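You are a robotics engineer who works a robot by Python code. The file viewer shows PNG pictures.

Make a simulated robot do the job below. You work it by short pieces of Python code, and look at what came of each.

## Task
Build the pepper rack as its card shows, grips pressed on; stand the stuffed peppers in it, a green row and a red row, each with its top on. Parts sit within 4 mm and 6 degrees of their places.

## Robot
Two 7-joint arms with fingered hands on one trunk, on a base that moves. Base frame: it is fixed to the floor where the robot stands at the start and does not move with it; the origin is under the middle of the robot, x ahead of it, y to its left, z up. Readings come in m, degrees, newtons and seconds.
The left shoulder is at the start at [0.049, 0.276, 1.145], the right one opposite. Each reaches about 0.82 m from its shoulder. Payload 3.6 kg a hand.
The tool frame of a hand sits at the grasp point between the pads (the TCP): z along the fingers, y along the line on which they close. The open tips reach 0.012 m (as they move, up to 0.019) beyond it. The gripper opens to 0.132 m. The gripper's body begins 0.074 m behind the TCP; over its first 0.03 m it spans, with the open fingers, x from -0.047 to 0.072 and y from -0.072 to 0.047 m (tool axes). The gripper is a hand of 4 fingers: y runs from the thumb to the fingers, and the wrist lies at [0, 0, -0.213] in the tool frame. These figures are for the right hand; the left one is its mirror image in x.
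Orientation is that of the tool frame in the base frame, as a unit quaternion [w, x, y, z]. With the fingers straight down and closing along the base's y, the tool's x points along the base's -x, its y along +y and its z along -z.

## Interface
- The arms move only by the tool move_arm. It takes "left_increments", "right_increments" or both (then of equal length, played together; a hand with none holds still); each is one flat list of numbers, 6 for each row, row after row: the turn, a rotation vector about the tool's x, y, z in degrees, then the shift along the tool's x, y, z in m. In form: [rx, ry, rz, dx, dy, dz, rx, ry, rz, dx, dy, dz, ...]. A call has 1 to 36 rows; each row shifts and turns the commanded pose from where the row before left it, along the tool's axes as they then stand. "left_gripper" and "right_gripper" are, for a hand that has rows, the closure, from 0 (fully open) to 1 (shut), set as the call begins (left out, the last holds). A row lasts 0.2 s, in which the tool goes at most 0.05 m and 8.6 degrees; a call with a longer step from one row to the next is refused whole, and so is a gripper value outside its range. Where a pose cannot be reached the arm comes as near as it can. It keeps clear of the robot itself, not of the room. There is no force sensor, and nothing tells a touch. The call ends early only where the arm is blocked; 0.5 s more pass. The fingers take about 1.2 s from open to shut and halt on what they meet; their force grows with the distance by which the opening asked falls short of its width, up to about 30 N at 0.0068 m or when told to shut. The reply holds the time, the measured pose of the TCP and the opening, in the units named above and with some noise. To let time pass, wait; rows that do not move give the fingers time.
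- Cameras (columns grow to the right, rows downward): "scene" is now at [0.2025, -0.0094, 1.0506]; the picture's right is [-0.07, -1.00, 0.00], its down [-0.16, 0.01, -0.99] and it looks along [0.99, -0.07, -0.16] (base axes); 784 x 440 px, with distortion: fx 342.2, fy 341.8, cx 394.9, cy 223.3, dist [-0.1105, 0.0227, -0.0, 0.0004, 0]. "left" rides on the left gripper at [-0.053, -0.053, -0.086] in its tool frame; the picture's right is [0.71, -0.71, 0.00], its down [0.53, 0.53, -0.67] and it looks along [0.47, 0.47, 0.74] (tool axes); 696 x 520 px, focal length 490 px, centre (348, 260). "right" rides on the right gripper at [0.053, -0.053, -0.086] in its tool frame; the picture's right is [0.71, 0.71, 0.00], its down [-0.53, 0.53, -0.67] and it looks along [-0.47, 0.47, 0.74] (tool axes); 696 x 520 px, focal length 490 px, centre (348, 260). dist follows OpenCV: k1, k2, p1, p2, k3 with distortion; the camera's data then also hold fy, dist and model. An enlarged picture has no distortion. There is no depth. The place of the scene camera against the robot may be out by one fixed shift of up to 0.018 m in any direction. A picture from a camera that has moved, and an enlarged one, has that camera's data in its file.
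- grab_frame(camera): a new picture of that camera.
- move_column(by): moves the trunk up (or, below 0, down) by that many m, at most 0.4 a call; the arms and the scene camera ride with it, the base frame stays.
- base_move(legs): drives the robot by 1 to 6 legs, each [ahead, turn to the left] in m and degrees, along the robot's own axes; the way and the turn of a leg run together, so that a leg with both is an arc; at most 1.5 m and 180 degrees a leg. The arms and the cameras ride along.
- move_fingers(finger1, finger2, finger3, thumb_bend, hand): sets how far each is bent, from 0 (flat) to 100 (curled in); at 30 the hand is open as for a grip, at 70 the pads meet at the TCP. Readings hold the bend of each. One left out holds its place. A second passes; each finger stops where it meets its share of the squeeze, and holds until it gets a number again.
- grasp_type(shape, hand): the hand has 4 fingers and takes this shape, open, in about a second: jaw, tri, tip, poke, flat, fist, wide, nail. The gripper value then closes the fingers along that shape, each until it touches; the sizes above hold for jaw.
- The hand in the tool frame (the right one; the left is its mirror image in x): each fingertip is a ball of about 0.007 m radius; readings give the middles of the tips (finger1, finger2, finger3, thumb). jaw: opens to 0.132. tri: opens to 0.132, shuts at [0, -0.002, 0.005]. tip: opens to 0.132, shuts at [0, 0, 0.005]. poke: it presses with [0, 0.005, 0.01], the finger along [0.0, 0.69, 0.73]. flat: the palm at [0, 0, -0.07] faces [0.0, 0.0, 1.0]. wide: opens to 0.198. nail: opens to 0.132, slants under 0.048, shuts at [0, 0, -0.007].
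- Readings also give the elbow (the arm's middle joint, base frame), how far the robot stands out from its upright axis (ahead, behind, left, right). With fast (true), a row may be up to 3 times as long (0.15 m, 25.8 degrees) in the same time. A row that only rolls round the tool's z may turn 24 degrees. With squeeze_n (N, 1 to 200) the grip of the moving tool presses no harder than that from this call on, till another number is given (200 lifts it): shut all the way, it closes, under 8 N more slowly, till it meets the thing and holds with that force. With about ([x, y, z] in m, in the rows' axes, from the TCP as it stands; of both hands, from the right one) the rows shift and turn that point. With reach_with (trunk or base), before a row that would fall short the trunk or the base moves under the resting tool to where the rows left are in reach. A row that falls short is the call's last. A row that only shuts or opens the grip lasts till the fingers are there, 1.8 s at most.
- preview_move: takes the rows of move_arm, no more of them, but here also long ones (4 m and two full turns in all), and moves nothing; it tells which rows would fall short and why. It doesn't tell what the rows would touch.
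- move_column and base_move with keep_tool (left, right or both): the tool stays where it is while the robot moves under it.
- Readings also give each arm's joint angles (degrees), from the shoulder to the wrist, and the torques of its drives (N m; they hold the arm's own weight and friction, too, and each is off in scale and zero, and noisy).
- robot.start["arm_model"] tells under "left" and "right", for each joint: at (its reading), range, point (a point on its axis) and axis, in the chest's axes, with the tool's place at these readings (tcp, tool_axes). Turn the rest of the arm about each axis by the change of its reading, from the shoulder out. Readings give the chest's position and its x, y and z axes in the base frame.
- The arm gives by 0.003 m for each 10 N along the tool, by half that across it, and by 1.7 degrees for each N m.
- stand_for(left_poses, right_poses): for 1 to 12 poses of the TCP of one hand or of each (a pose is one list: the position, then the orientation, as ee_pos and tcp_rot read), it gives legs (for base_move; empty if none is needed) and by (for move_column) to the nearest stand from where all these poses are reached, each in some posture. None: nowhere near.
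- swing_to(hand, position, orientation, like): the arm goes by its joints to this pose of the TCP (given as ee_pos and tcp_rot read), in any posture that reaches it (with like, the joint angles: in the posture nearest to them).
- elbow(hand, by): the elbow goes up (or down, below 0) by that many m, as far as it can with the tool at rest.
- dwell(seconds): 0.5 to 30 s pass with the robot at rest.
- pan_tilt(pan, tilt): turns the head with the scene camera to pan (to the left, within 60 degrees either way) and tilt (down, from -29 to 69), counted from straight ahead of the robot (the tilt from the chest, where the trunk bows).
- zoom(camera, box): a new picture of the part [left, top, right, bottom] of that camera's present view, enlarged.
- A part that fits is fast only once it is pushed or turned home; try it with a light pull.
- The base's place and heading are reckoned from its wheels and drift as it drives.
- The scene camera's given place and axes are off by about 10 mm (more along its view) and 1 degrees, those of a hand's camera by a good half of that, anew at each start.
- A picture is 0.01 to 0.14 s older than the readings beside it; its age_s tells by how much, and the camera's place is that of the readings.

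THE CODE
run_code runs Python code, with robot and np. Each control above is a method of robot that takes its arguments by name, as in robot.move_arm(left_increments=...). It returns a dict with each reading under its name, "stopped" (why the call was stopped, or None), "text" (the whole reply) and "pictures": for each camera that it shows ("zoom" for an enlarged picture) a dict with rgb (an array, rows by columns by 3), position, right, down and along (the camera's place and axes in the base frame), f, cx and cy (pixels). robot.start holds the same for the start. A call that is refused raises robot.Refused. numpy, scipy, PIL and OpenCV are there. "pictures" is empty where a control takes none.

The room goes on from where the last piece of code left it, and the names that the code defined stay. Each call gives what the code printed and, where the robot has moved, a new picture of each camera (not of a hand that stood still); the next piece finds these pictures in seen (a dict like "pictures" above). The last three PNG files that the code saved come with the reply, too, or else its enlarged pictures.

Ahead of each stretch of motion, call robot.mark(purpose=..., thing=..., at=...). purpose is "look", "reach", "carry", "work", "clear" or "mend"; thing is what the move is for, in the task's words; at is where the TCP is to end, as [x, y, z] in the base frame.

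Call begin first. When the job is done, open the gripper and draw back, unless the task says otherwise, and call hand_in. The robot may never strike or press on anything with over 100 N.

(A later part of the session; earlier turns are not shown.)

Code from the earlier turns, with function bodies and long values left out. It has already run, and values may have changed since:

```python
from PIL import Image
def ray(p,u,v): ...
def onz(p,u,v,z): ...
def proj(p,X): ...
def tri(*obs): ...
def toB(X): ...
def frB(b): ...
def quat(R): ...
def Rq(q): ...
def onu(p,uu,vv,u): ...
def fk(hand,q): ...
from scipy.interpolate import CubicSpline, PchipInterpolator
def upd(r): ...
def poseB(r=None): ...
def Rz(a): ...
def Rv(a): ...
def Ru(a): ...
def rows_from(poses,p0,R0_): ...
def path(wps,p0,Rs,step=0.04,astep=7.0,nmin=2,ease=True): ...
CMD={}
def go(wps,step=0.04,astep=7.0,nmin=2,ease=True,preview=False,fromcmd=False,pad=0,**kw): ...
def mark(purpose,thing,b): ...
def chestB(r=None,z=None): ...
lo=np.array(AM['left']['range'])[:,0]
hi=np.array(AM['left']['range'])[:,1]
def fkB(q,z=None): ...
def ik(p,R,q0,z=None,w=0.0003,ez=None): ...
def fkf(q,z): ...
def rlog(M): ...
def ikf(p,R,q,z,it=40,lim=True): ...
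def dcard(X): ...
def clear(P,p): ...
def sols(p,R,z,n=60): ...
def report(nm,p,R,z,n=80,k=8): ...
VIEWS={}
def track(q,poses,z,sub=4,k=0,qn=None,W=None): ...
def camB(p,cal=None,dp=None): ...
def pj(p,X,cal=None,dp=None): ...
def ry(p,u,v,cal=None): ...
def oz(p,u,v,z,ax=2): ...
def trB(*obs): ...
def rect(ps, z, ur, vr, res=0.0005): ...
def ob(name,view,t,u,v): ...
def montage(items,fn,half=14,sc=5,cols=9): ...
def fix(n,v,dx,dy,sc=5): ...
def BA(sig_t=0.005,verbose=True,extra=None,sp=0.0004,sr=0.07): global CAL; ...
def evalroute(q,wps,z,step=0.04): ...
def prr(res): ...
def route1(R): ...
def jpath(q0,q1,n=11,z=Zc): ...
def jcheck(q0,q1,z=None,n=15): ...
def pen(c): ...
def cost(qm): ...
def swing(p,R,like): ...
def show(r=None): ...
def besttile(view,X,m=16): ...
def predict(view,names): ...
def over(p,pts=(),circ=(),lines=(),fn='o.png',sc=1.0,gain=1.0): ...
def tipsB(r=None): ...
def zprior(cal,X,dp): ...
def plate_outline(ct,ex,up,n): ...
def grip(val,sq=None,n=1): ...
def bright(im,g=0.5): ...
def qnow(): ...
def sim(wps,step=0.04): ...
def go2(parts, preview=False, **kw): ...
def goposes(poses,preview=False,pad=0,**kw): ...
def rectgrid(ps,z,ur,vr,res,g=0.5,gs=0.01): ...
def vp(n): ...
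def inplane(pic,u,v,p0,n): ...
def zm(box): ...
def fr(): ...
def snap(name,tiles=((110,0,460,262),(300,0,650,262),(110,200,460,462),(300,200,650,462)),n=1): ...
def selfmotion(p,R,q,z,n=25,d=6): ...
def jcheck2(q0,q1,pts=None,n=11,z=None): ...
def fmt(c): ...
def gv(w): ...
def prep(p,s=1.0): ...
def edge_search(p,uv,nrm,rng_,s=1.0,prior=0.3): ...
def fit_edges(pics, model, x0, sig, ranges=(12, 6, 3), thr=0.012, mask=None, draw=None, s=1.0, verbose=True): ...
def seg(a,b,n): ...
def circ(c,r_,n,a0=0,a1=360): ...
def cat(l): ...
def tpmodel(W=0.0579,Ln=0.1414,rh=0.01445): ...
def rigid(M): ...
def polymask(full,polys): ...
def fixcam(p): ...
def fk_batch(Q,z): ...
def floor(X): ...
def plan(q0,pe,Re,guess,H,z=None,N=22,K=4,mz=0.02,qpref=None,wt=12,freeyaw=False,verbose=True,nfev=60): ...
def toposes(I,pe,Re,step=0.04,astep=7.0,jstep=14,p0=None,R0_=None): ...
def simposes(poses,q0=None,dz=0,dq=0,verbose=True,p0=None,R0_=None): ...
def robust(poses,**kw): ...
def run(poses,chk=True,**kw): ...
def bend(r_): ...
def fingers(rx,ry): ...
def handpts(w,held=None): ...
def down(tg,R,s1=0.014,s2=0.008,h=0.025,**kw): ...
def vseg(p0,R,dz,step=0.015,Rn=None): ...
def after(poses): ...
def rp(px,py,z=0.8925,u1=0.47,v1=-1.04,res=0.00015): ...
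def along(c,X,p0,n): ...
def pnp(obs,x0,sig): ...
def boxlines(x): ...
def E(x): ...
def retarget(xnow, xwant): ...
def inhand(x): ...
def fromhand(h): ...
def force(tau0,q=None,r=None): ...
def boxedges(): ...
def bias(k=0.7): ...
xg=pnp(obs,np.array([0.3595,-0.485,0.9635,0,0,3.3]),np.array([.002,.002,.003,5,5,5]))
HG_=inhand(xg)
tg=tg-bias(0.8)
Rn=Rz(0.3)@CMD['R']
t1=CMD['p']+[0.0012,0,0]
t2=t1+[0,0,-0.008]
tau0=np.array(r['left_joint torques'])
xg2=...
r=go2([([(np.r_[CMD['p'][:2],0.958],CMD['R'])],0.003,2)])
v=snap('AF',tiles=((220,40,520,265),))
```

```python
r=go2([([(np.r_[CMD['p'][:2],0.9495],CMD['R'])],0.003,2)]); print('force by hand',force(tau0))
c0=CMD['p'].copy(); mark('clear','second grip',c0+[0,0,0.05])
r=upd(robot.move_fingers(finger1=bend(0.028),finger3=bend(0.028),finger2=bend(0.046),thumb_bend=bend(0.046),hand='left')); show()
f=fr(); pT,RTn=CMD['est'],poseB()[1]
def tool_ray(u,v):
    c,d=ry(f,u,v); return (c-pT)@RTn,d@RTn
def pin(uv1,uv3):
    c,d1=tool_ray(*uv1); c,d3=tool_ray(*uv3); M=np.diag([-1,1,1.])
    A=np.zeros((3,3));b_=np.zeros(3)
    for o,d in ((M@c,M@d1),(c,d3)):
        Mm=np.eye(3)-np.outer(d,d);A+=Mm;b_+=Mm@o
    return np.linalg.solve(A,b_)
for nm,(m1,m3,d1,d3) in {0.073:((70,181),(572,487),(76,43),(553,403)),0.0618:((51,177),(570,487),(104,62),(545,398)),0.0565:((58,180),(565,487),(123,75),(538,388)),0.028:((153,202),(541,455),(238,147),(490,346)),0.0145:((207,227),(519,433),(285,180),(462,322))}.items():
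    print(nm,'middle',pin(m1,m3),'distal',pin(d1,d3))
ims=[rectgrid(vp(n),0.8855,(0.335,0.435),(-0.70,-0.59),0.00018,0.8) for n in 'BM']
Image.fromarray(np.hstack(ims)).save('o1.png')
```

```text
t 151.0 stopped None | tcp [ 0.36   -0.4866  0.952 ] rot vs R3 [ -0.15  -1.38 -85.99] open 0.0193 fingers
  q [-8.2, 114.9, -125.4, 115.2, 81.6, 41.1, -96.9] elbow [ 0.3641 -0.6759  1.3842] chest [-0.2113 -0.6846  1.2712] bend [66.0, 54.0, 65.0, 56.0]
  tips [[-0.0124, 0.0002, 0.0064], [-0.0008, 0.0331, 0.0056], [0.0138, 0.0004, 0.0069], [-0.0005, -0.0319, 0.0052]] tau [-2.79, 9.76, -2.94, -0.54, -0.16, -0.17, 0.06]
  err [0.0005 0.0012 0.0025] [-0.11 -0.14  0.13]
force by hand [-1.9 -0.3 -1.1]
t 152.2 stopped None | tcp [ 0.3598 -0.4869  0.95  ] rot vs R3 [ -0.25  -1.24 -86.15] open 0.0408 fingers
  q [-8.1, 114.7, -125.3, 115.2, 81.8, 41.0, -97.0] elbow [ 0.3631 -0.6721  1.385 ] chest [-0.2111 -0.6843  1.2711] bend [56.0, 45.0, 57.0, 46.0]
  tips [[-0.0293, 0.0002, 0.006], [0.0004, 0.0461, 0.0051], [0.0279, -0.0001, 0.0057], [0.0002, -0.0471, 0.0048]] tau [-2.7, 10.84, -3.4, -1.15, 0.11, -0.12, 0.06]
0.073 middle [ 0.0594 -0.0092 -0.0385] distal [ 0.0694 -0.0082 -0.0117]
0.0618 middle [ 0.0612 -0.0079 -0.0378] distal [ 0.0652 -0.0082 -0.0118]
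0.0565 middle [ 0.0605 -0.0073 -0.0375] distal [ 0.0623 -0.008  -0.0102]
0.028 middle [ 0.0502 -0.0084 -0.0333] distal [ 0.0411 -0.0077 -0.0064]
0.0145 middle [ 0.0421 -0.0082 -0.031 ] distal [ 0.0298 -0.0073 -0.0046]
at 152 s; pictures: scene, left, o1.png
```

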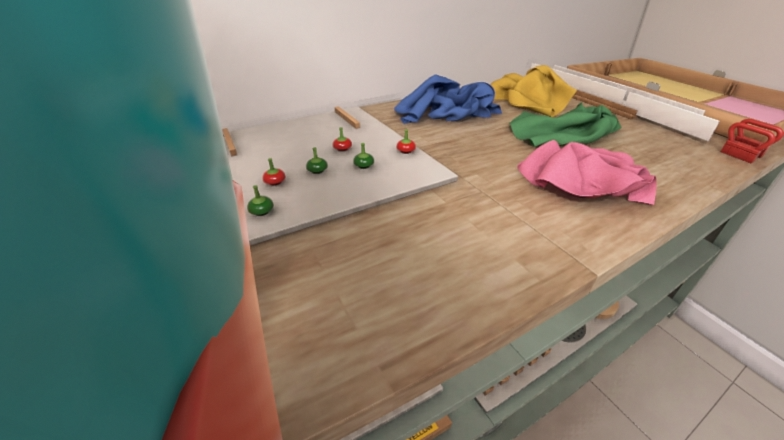

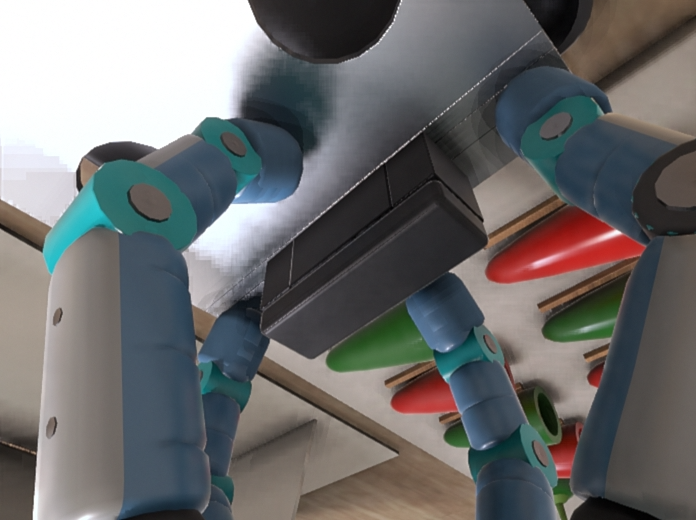

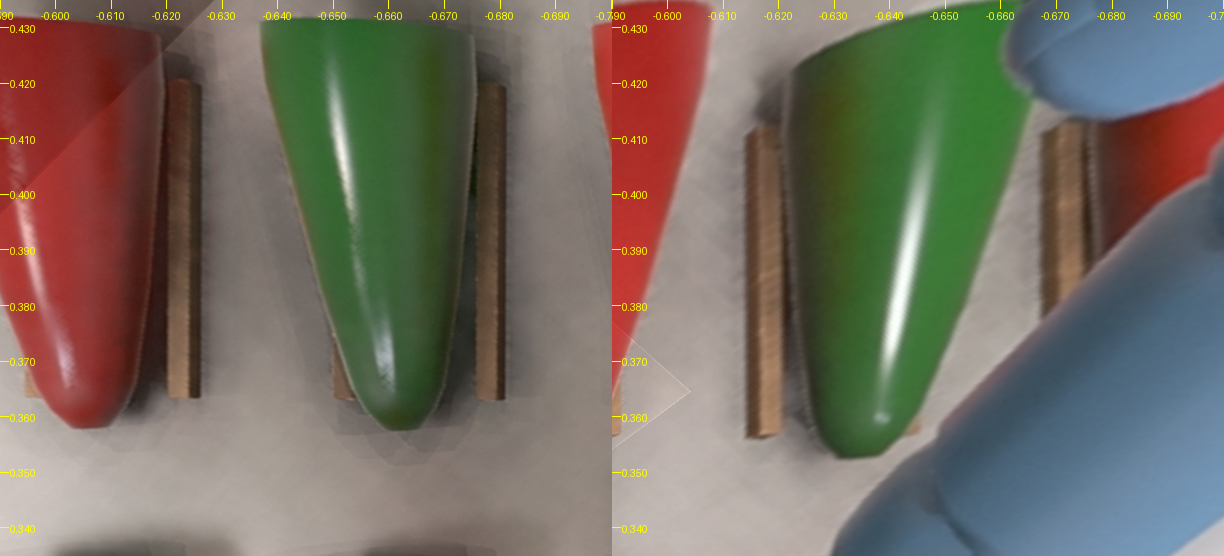

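```python
import inspect,time
print(poseB()); print(qnow()); print(CMD)
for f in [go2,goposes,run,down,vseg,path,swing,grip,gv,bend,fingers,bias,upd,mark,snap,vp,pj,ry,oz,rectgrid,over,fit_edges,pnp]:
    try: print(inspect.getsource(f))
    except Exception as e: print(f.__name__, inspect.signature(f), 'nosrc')
```

```text
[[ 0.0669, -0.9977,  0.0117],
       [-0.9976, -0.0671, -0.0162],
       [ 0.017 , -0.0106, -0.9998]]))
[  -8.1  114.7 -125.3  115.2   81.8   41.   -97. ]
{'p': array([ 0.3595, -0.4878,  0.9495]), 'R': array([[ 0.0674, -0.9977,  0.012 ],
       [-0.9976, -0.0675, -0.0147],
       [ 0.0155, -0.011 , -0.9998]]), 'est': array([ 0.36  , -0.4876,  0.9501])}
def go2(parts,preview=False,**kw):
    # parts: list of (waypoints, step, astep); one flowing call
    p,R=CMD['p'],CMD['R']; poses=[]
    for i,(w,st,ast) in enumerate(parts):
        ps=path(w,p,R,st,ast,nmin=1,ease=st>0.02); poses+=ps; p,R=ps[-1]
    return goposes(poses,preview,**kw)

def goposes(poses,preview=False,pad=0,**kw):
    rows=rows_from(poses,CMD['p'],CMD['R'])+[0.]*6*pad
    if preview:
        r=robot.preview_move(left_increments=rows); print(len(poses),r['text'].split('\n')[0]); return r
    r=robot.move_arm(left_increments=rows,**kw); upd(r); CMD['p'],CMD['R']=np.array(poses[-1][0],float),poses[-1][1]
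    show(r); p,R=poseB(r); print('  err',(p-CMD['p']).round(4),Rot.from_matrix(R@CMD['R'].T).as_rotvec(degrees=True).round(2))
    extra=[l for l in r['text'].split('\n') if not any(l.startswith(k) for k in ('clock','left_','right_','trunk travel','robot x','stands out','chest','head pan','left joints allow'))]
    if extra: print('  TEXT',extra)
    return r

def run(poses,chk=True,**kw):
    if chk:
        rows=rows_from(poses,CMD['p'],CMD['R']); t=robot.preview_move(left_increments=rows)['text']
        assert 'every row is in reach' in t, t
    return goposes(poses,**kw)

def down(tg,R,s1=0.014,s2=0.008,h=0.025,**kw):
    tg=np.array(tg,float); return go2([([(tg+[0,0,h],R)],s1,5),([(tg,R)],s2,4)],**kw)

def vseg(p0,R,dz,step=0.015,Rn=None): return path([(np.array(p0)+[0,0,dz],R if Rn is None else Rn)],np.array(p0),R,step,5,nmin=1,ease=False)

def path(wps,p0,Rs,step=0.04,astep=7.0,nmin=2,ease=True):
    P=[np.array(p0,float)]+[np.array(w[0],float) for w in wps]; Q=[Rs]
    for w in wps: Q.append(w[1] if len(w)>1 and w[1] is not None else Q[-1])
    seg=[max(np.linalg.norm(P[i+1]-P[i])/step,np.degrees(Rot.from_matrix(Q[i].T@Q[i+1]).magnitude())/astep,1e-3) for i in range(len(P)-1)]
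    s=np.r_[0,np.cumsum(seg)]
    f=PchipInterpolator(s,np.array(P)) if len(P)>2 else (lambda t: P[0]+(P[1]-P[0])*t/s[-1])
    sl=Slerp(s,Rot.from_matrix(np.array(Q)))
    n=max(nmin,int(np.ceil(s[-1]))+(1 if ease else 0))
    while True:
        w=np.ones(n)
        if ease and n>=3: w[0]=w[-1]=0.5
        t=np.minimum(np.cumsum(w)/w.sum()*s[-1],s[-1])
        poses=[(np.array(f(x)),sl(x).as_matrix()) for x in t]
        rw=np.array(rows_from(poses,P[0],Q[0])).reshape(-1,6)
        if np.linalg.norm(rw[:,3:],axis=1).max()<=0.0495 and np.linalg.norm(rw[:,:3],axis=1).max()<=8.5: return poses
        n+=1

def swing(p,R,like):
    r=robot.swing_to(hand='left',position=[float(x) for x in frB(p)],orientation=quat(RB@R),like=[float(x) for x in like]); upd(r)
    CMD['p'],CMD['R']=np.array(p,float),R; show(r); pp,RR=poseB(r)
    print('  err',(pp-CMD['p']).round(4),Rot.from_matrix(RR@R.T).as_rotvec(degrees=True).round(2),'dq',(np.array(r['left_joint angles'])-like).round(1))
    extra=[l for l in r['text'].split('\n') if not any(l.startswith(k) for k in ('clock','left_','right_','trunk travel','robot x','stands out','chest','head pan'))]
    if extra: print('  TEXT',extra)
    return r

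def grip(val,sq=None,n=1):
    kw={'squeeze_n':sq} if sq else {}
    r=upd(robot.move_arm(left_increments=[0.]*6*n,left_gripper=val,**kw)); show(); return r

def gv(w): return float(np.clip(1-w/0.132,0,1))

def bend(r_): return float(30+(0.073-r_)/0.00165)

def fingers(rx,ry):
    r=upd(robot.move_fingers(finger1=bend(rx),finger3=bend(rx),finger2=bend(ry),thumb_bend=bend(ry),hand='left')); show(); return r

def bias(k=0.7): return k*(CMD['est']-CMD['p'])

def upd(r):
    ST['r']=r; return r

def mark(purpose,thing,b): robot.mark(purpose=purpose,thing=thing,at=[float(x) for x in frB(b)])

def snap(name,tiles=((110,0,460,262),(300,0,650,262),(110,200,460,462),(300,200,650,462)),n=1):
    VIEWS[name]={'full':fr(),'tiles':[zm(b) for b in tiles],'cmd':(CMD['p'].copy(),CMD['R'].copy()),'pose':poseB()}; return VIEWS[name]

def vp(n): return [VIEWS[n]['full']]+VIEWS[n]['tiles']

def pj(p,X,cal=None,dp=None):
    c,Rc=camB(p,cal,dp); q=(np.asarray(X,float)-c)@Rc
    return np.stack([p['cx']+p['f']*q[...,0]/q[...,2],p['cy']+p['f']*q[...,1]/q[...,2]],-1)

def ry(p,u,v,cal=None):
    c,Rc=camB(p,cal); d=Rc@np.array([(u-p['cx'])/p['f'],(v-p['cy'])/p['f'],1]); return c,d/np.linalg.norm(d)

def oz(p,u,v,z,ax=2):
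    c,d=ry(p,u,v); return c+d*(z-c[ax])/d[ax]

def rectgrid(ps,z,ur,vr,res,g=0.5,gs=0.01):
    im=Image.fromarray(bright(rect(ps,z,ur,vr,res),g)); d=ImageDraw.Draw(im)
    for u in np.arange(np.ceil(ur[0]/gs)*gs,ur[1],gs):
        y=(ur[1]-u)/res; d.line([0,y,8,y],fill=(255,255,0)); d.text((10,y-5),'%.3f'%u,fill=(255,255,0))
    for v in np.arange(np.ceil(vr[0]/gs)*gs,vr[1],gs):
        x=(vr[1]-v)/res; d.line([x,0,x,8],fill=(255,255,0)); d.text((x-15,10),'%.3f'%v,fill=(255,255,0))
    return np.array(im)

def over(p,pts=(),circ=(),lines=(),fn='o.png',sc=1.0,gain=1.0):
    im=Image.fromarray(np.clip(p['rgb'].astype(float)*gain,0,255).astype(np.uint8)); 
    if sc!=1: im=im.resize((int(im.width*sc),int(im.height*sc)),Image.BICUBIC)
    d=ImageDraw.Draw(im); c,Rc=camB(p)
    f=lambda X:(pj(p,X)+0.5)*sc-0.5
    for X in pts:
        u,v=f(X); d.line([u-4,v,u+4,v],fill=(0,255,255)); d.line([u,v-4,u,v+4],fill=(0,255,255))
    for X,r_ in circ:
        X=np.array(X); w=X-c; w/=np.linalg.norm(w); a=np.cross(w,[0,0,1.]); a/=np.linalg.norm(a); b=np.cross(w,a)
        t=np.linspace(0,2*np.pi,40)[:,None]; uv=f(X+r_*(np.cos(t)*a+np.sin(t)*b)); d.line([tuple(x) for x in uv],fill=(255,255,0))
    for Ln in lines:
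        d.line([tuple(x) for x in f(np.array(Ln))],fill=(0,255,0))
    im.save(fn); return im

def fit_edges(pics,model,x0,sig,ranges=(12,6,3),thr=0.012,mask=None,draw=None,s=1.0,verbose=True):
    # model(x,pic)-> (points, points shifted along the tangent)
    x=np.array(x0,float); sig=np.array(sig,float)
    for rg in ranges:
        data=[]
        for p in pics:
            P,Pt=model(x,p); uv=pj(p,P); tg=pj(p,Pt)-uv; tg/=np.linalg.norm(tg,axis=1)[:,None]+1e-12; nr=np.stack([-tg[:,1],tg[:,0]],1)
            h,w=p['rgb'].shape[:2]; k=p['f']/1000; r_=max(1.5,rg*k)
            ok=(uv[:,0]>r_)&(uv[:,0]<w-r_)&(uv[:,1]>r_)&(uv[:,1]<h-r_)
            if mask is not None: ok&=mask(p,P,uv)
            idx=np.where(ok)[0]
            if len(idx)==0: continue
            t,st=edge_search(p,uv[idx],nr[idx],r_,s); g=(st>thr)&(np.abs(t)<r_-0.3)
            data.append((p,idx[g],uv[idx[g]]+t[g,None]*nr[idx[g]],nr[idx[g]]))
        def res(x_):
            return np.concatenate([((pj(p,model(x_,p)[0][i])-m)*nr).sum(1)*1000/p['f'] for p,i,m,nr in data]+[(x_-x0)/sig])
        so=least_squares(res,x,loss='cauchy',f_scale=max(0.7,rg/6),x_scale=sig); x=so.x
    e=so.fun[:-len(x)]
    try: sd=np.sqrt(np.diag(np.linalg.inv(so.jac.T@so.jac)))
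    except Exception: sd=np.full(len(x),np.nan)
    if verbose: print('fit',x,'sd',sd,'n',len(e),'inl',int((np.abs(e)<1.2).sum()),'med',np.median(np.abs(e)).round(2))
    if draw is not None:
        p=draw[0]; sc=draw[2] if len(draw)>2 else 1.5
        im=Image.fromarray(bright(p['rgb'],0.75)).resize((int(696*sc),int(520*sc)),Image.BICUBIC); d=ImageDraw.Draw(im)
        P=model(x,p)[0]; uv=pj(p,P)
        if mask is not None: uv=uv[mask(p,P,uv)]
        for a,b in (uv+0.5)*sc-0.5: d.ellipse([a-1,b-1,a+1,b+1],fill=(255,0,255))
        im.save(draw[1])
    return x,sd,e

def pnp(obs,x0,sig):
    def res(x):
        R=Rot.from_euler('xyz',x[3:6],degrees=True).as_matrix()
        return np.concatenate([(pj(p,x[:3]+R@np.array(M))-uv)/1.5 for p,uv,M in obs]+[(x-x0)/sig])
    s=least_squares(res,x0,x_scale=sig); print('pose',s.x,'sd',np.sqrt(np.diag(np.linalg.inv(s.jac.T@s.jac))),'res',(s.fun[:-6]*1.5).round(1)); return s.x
at 152 s; pictures: none, as the robot has not moved
```

```python
for k in ['A','B','L','C','D','E','F','G','G2','H','N','AA']:
    v=VIEWS[k]
    try:
        p=v['full']; c,Rc=camB(p); print(k,c.round(3),Rc[:,2].round(2),len(v['tiles']))
    except Exception as e: print(k,type(v),e)
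import glob,os
print(sorted(glob.glob('*.png'),key=os.path.getmtime), os.getcwd())
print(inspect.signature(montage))
ims=[bright(VIEWS[k]['full']['rgb'],0.7) for k in ['A','B','L','C']]
Image.fromarray(np.vstack([np.hstack(ims[:2]),np.hstack(ims[2:])])).save('m1.png')
ims=[bright(VIEWS[k]['full']['rgb'],0.7) for k in ['D','E','H','N']]
Image.fromarray(np.vstack([np.hstack(ims[:2]),np.hstack(ims[2:])])).save('m2.png')
```

```text
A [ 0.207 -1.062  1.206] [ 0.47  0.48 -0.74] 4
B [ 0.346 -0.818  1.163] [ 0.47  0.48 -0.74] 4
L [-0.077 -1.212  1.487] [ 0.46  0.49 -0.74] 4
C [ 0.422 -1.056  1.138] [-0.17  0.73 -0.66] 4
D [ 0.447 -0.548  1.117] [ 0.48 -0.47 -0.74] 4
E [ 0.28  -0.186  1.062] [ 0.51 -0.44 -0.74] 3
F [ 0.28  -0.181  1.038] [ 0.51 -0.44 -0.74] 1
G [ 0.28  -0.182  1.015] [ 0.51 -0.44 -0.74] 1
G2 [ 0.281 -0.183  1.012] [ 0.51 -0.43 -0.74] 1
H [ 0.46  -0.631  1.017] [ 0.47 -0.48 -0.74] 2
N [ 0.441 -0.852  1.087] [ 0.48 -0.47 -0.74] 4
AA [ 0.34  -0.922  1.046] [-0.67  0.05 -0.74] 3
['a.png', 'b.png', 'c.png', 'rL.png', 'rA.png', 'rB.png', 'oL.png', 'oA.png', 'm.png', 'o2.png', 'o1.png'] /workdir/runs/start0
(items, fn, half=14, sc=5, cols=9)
at 152 s; pictures: m1.png, m2.png
```

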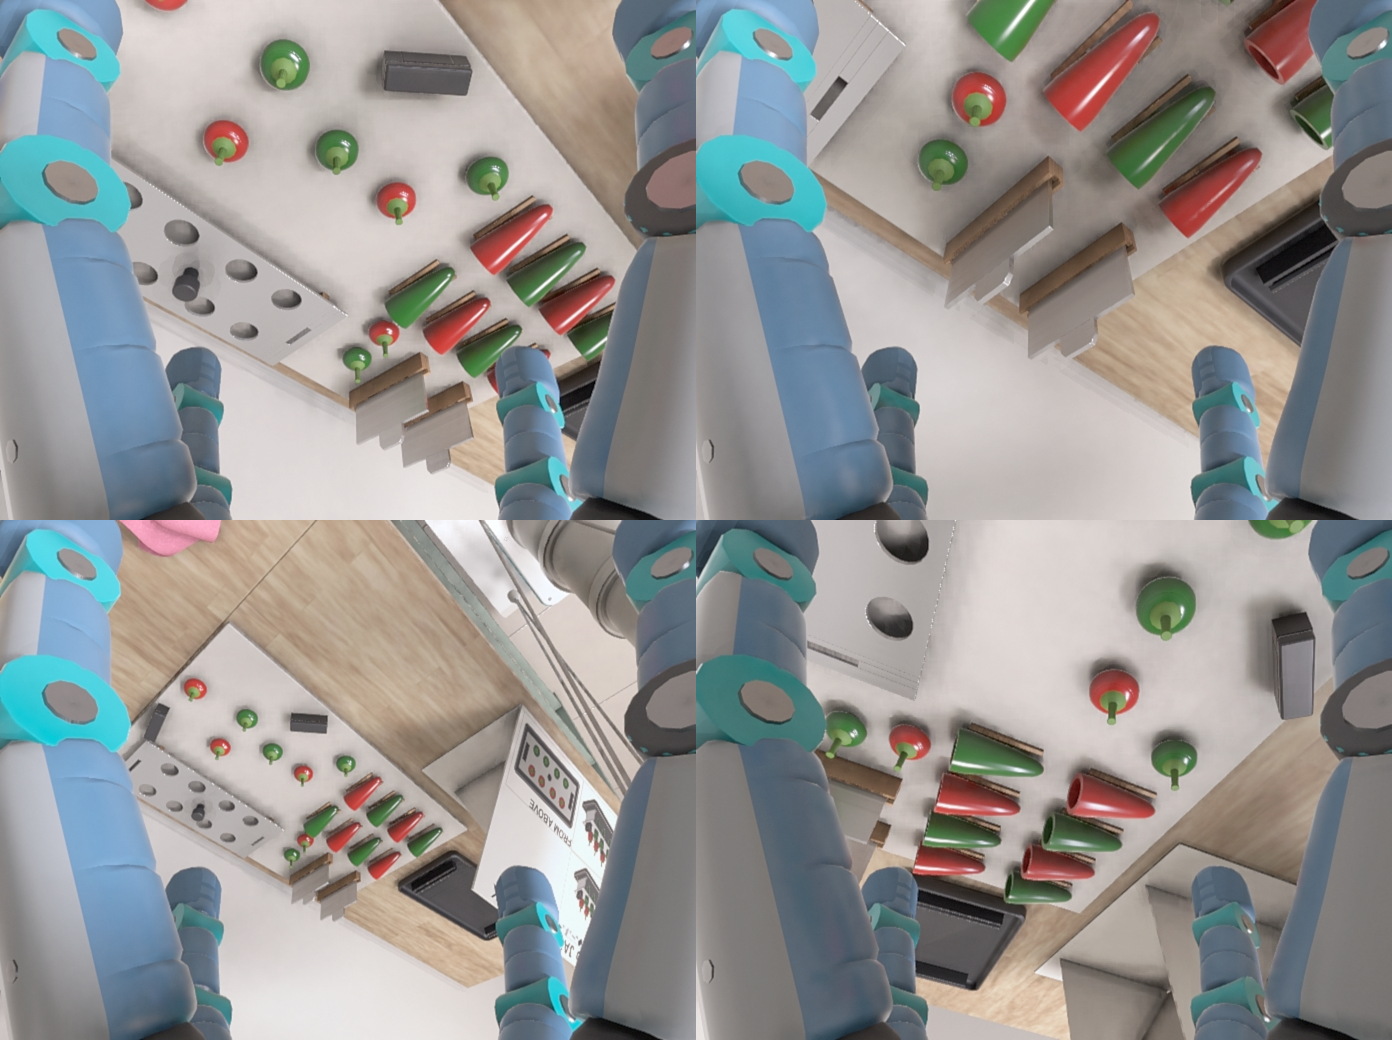

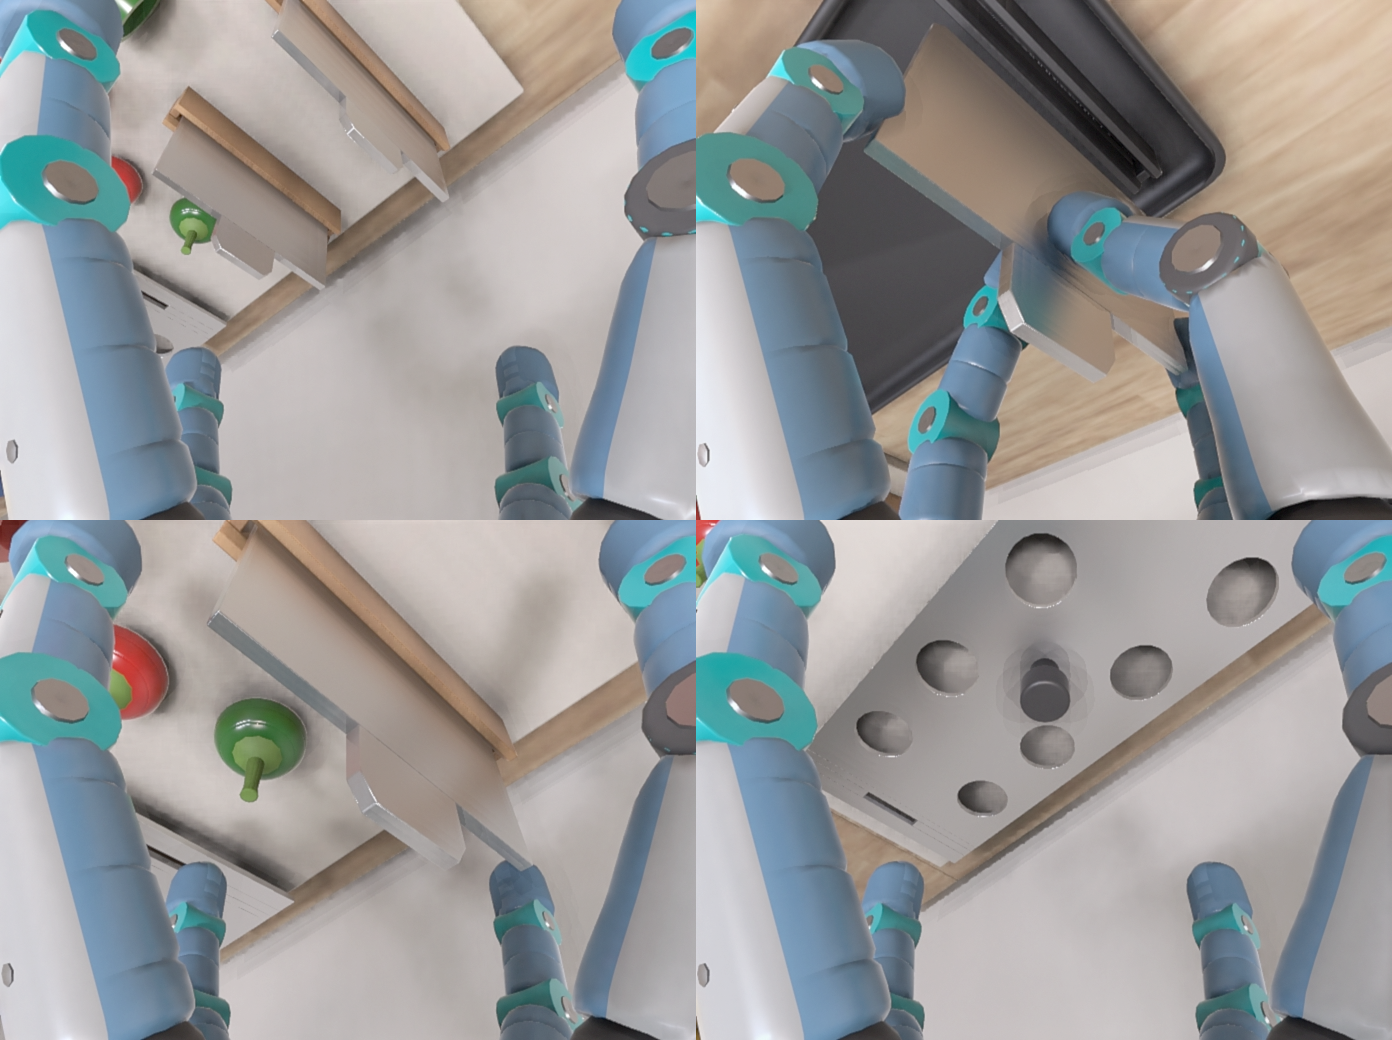

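```python
p=fr(); Image.fromarray(bright(p['rgb'],0.7)).resize((1044,780),Image.BICUBIC).save('m1.png')
print(lo,hi)
ims=[bright(t['rgb'],0.7) for t in VIEWS['C']['tiles']]
Image.fromarray(np.vstack([np.hstack(ims[:2]),np.hstack(ims[2:])])).save('m2.png')
ims=[bright(t['rgb'],0.7) for t in VIEWS['B']['tiles']]
Image.fromarray(np.vstack([np.hstack(ims[:2]),np.hstack(ims[2:])])).save('m3.png')
```

```text
[ -66.  -23. -147.    2. -164. -115. -172.] [170. 147. 147. 144. 164. 115. 172.]
at 152 s; pictures: m1.png, m2.png, m3.png
```

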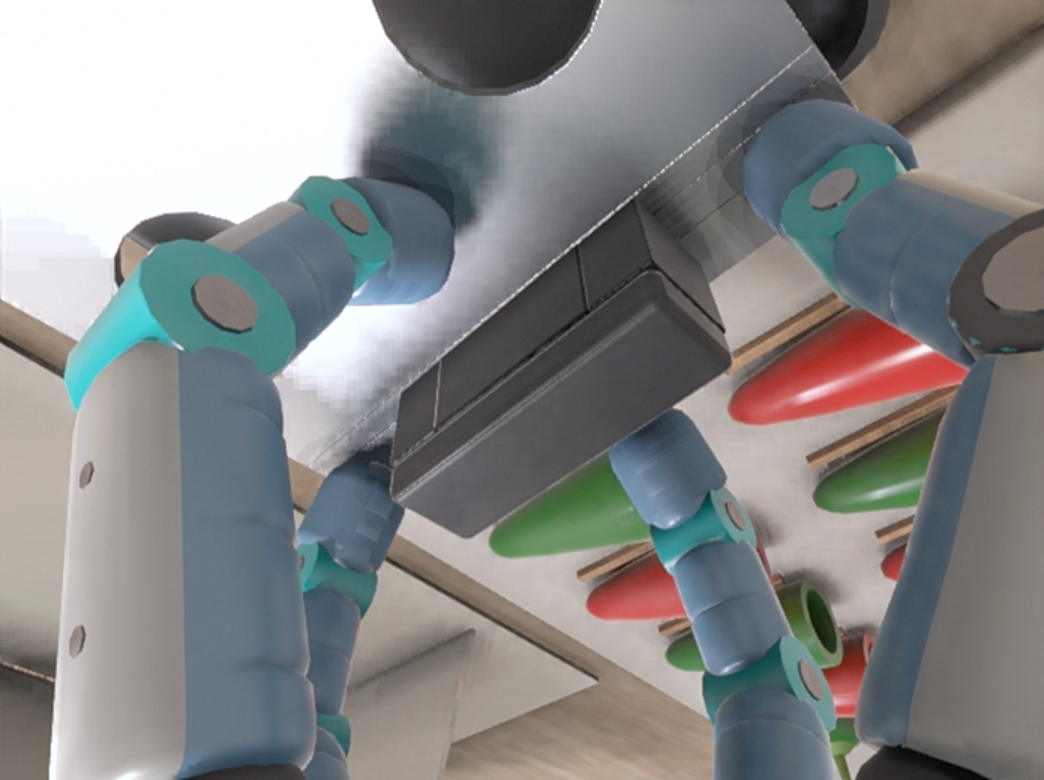

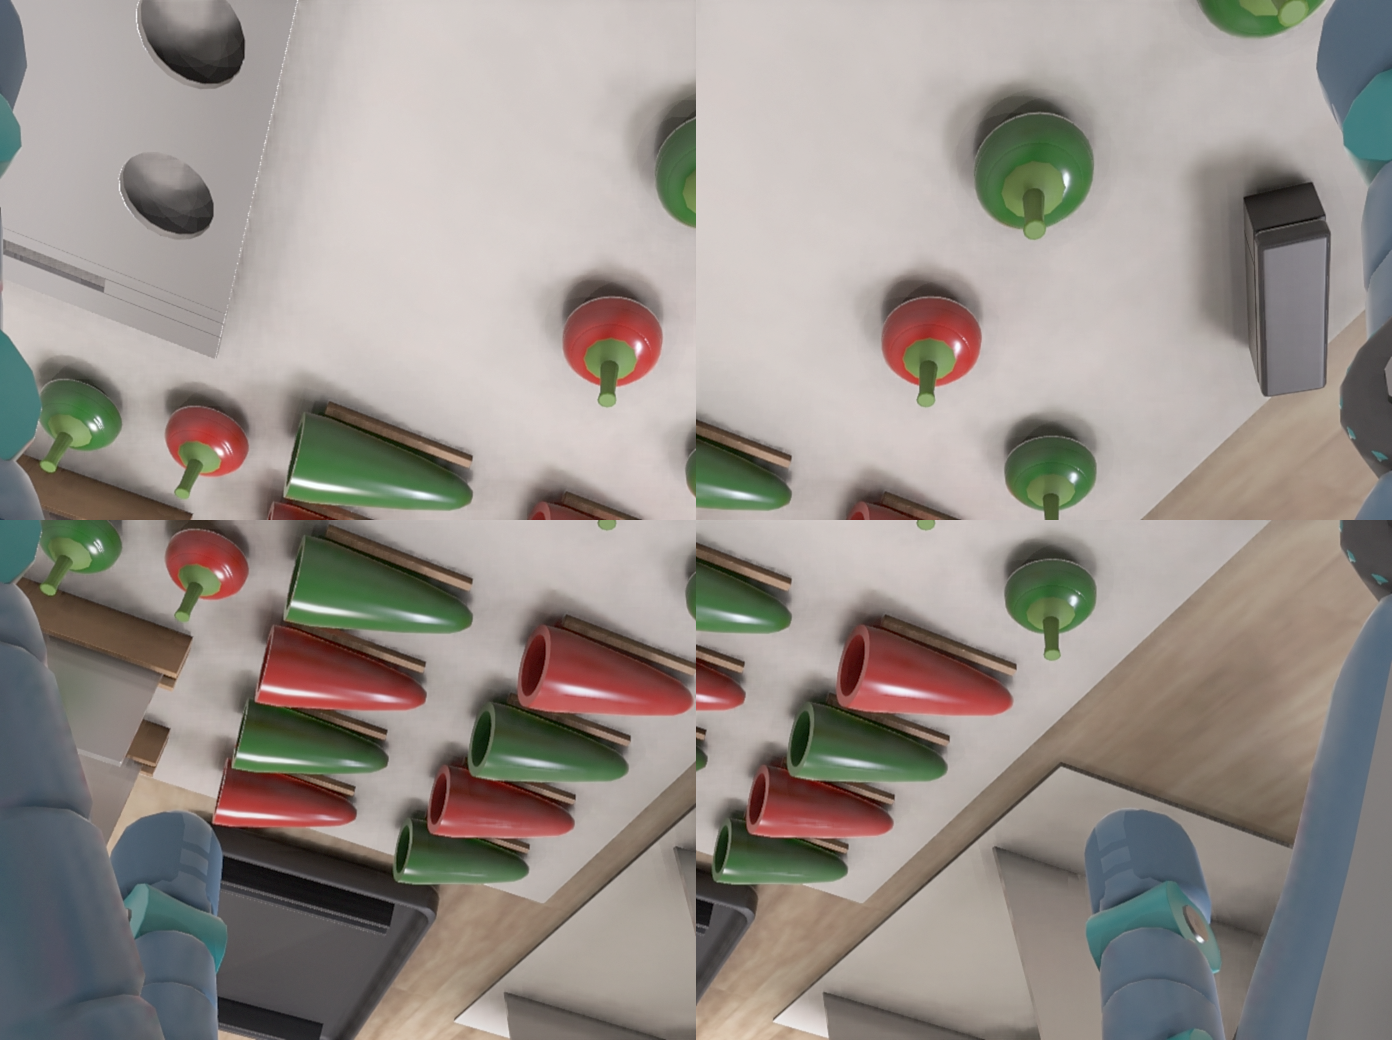

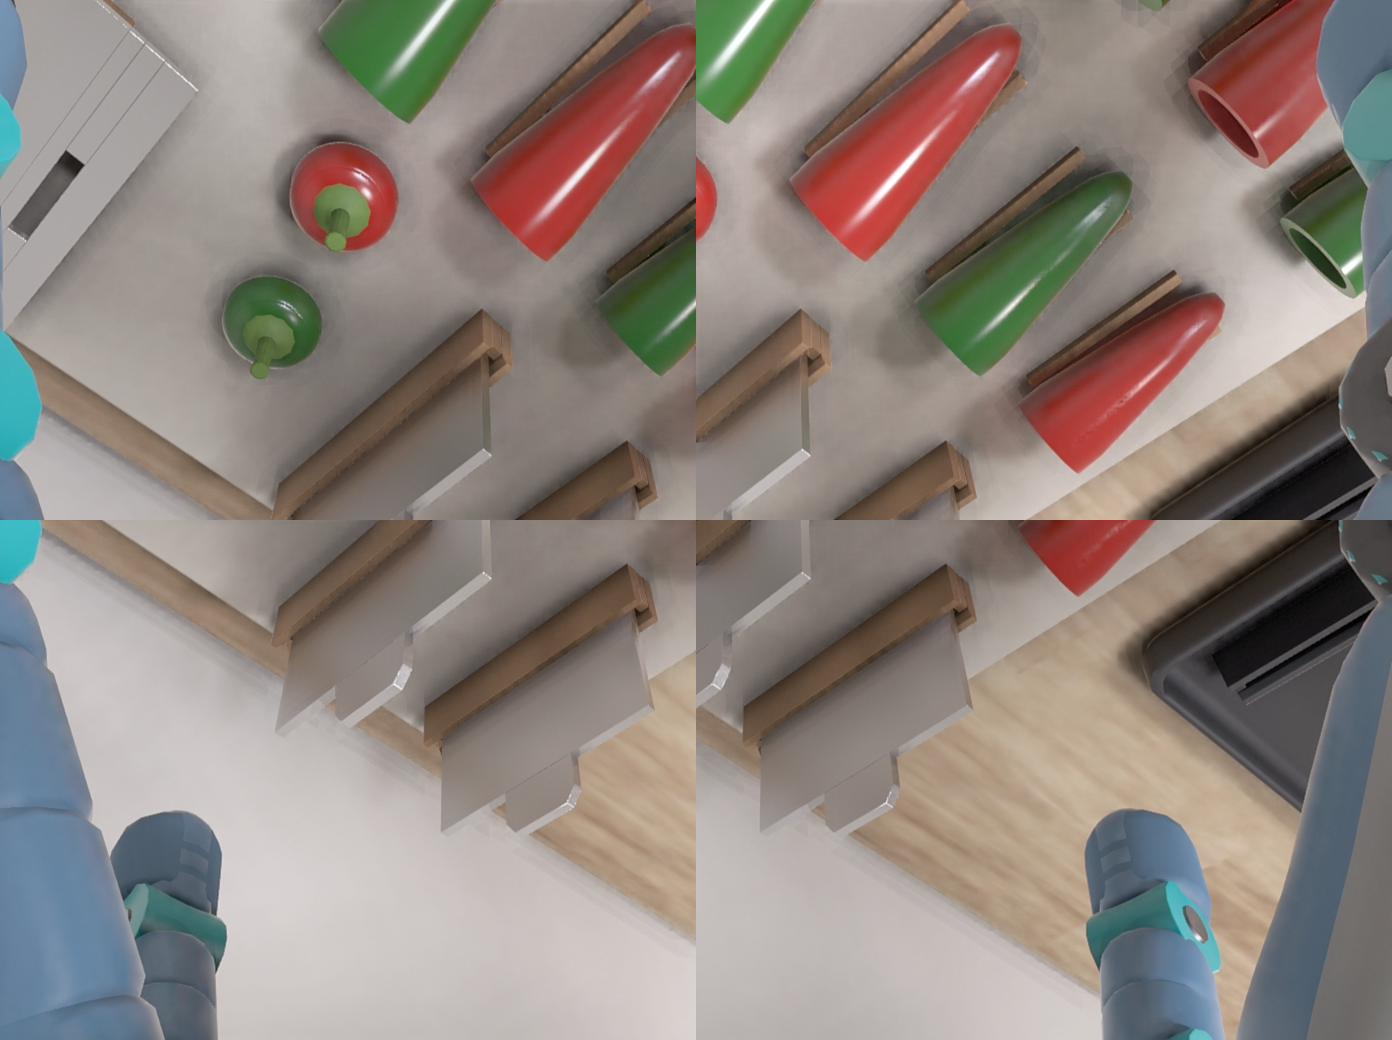

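```python
SK=np.array([0,0.25,0.5,0.75,0.9]) 
def prof(sh):
    # sh: L, r0..r4 ; returns s,r,dr
    L=sh[0]; f=CubicSpline(SK*L,sh[1:6],bc_type='natural'); s=np.linspace(0.002,0.9*L,26)
    return s,f(s),f(s,1)
def axdir(yaw,pit): 
    y,t=np.radians([yaw,pit]); return np.array([-np.cos(y)*np.cos(t),-np.sin(y)*np.cos(t),-np.sin(t)])
def pepsil(m,a,sh,p,mouth=True,tip=True):
    C=camB(p)[0]; s,r,dr=prof(sh); c=m+s[:,None]*a; w=c-C; wa=w@a; wp=w-wa[:,None]*a; n=np.linalg.norm(wp,axis=1); e1=wp/n[:,None]; e2=np.cross(a,e1)
    co=np.clip((dr*wa-r)/n,-1,1); si=np.sqrt(1-co**2); P=[];T=[]
    for sg in (1,-1):
        e=co[:,None]*e1+sg*si[:,None]*e2; X=c+r[:,None]*e; P.append(X); T.append(X+0.001*(a+dr[:,None]*e))
    if mouth:
        vis=(m-C)@a>0.01
        t=np.radians(np.linspace(0,360,24,endpoint=False)) if vis else np.radians(np.linspace(110,250,24))
        e=np.cos(t)[:,None]*e1[0]+np.sin(t)[:,None]*e2[0]; et=np.cross(a,e); P.append(m+sh[1]*e); T.append(m+sh[1]*e+0.001*et)
    if tip:
        rt=0.0042; ct=m+(sh[0]-rt)*a; w=ct-C; w/=np.linalg.norm(w); f1=a-w*(a@w); f1/=np.linalg.norm(f1); f2=np.cross(w,f1); t=np.radians(np.linspace(-30,30,5))[:,None]
        X=ct+rt*(np.cos(t)*f1+np.sin(t)*f2); P.append(X); T.append(X+0.001*(-np.sin(t)*f1+np.cos(t)*f2))
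    return np.vstack(P),np.vstack(T)
SH0=np.array([0.075,0.0175,0.0152,0.012,0.0085,0.006])
lines=[]
p=VIEWS['B']['tiles'][1]
print([oz(p,*uv,0.885).round(4) for uv in [(132,222),(318,32),(252,338),(432,178),(352,440),(524,298)]])
p=VIEWS['C']['tiles'][3]
print([oz(p,*uv,0.885).round(4) for uv in [(155,148),(316,178),(105,222),(250,248),(60,282),(196,304),(25,330),(150,350)]])
p=VIEWS['C']['tiles'][2]
print([oz(p,*uv,0.885).round(4) for uv in [(294,58),(472,95),(264,148),(425,172),(240,220),(388,238),(220,276),(356,294)]])
```

```text
[array([ 0.4299, -0.7141,  0.885 ]), array([ 0.3578, -0.7183,  0.885 ]), array([ 0.4296, -0.6562,  0.885 ]), array([ 0.3577, -0.6617,  0.885 ]), array([ 0.4308, -0.5968,  0.885 ]), array([ 0.358 , -0.6058,  0.885 ])]
[array([ 0.328 , -0.7688,  0.885 ]), array([ 0.264 , -0.7849,  0.885 ]), array([ 0.3272, -0.71  ,  0.885 ]), array([ 0.2636, -0.7269,  0.885 ]), array([ 0.3284, -0.6505,  0.885 ]), array([ 0.2637, -0.6703,  0.885 ]), array([ 0.3291, -0.5941,  0.885 ]), array([ 0.2646, -0.6144,  0.885 ])]
[array([ 0.4289, -0.771 ,  0.885 ]), array([ 0.3606, -0.786 ,  0.885 ]), array([ 0.4287, -0.7094,  0.885 ]), array([ 0.3616, -0.7307,  0.885 ]), array([ 0.4285, -0.6482,  0.885 ]), array([ 0.3611, -0.6737,  0.885 ]), array([ 0.4289, -0.5902,  0.885 ]), array([ 0.361 , -0.6153,  0.885 ])]
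at 152 s; pictures: none, as the robot has not moved
```

```python
def prep(p,s=1.0,_old=prep): return _old(p,s)
def pepmask_color(p):
    r=p['rgb'].astype(float)+4; s=r.sum(2)
    red=(r[...,0]/s>0.47)&(r[...,1]/s<0.28); gr=(r[...,1]/s>0.41)
    return red,gr
def mk_multi(n):
    def model(x,p):
        sh=x[:6]; P=[];T=[]
        for i in range(n):
            m=np.r_[x[9+2*i:11+2*i],x[6]]; a_,b_=pepsil(m,axdir(x[7],x[8]),sh,p); P.append(a_);T.append(b_)
        return np.vstack(P),np.vstack(T)
    return model
x0=np.r_[SH0,0.885,0,2, 0.43,-0.605,0.43,-0.662,0.43,-0.72,0.43,-0.778]
sig=np.r_[0.003,[0.002]*5,0.003,3,5,[0.005]*8]
pics=VIEWS['B']['tiles'][:2]+[VIEWS['C']['tiles'][2]]+VIEWS['A']['tiles'][2:]
x,sd,e=fit_edges(pics,mk_multi(4),x0,sig,ranges=(14,8,4,3),draw=(VIEWS['B']['tiles'][1],'m1.png',1.6))
x,sd,e=fit_edges(pics,mk_multi(4),x,sig,ranges=(3,),draw=(VIEWS['C']['tiles'][2],'m2.png',1.6))
```

```text
fit [ 0.0718  0.0177  0.0187  0.0138  0.0109  0.0081  0.883  -0.483   6.8238  0.4297 -0.5996  0.4294 -0.6579  0.429  -0.7157  0.4286 -0.7742] sd [0.0001 0.0001 0.0001 0.0001 0.0001 0.0001 0.0002 0.2167 0.2622 0.0001 0.0002 0.0001 0.0002 0.0001 0.0002 0.0001 0.0001] n 1040 inl 616 med 0.96
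fit [ 0.0719  0.0179  0.0186  0.0139  0.0108  0.0081  0.8833 -0.8648  7.2339  0.4298 -0.5997  0.4294 -0.6582  0.429  -0.716   0.4286 -0.7744] sd [0.0001 0.0001 0.0001 0.0001 0.0001 0.0001 0.0002 0.1965 0.23   0.0001 0.0002 0.0001 0.0002 0.0001 0.0002 0.0001 0.0002] n 1030 inl 625 med 0.89
at 152 s; pictures: m1.png, m2.png
```

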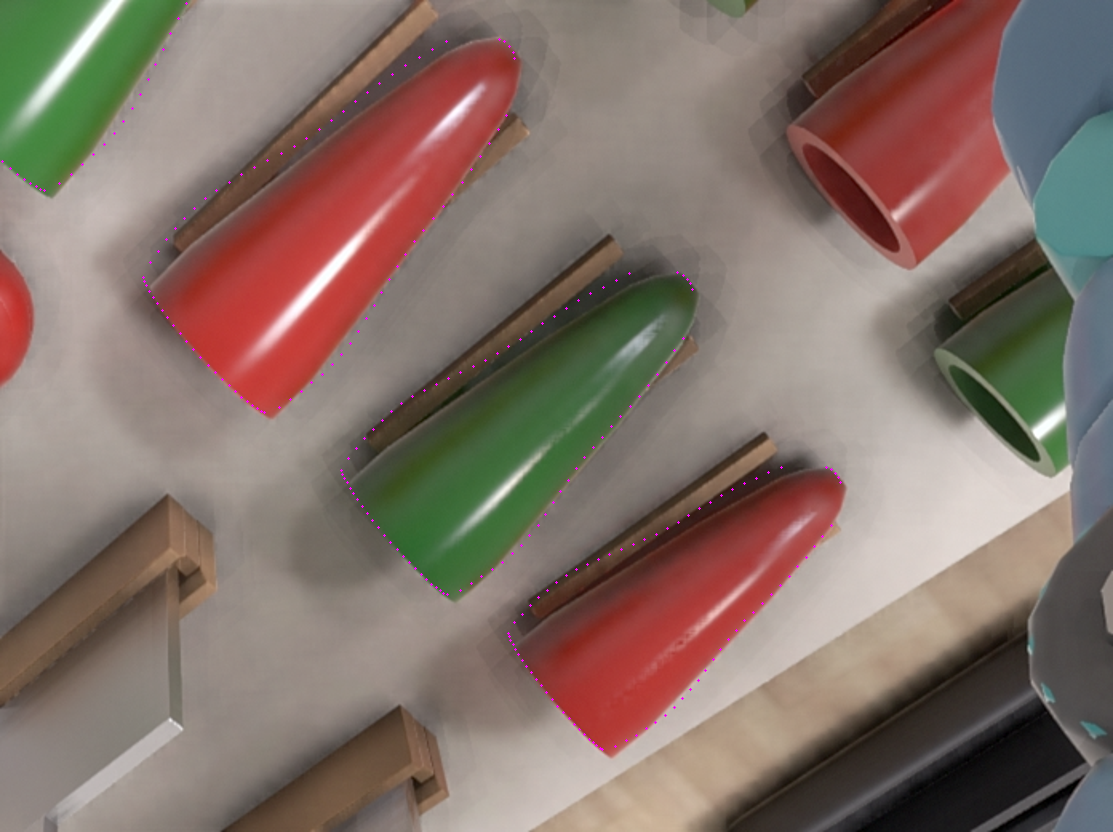

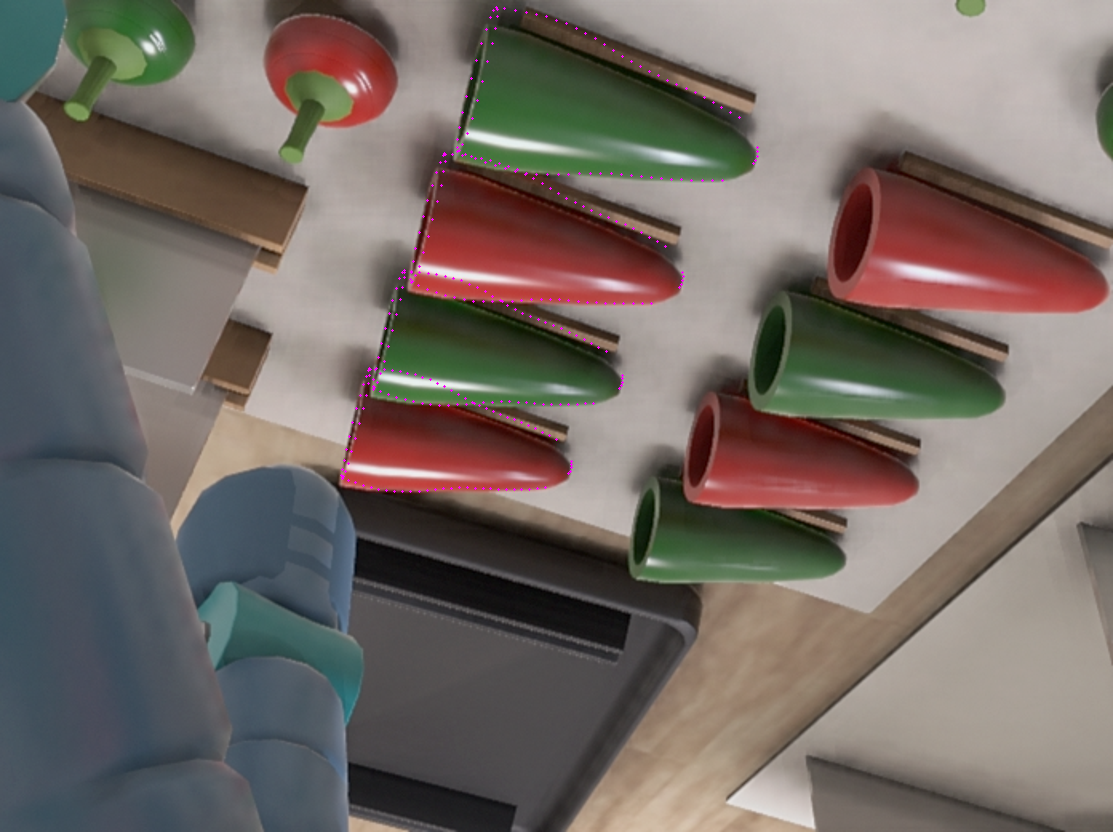

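```python
from scipy.ndimage import gaussian_filter
def chroma(p):
    if '_ch' not in p:
        r=gaussian_filter(p['rgb'].astype(float),(0.7,0.7,0)); s=r.sum(2)+12
        red=(r[...,0]-r[...,1]-1.2*np.maximum(0,r[...,1]-r[...,2]))/s; gr=(r[...,1]-r[...,0]*0.8-0.2*r[...,2])/s
        p['_ch']={'r':red,'g':gr}
    return p['_ch']
p=VIEWS['B']['tiles'][1]; ch=chroma(p)
Image.fromarray(np.hstack([np.clip(ch['r']*600+60,0,255),np.clip(ch['g']*900+60,0,255)]).astype(np.uint8)).save('m1.png')
p=VIEWS['C']['tiles'][2]; ch=chroma(p)
Image.fromarray(np.hstack([np.clip(ch['r']*600+60,0,255),np.clip(ch['g']*900+60,0,255)]).astype(np.uint8)).save('m2.png')
```

```text
at 152 s; pictures: m1.png, m2.png
```

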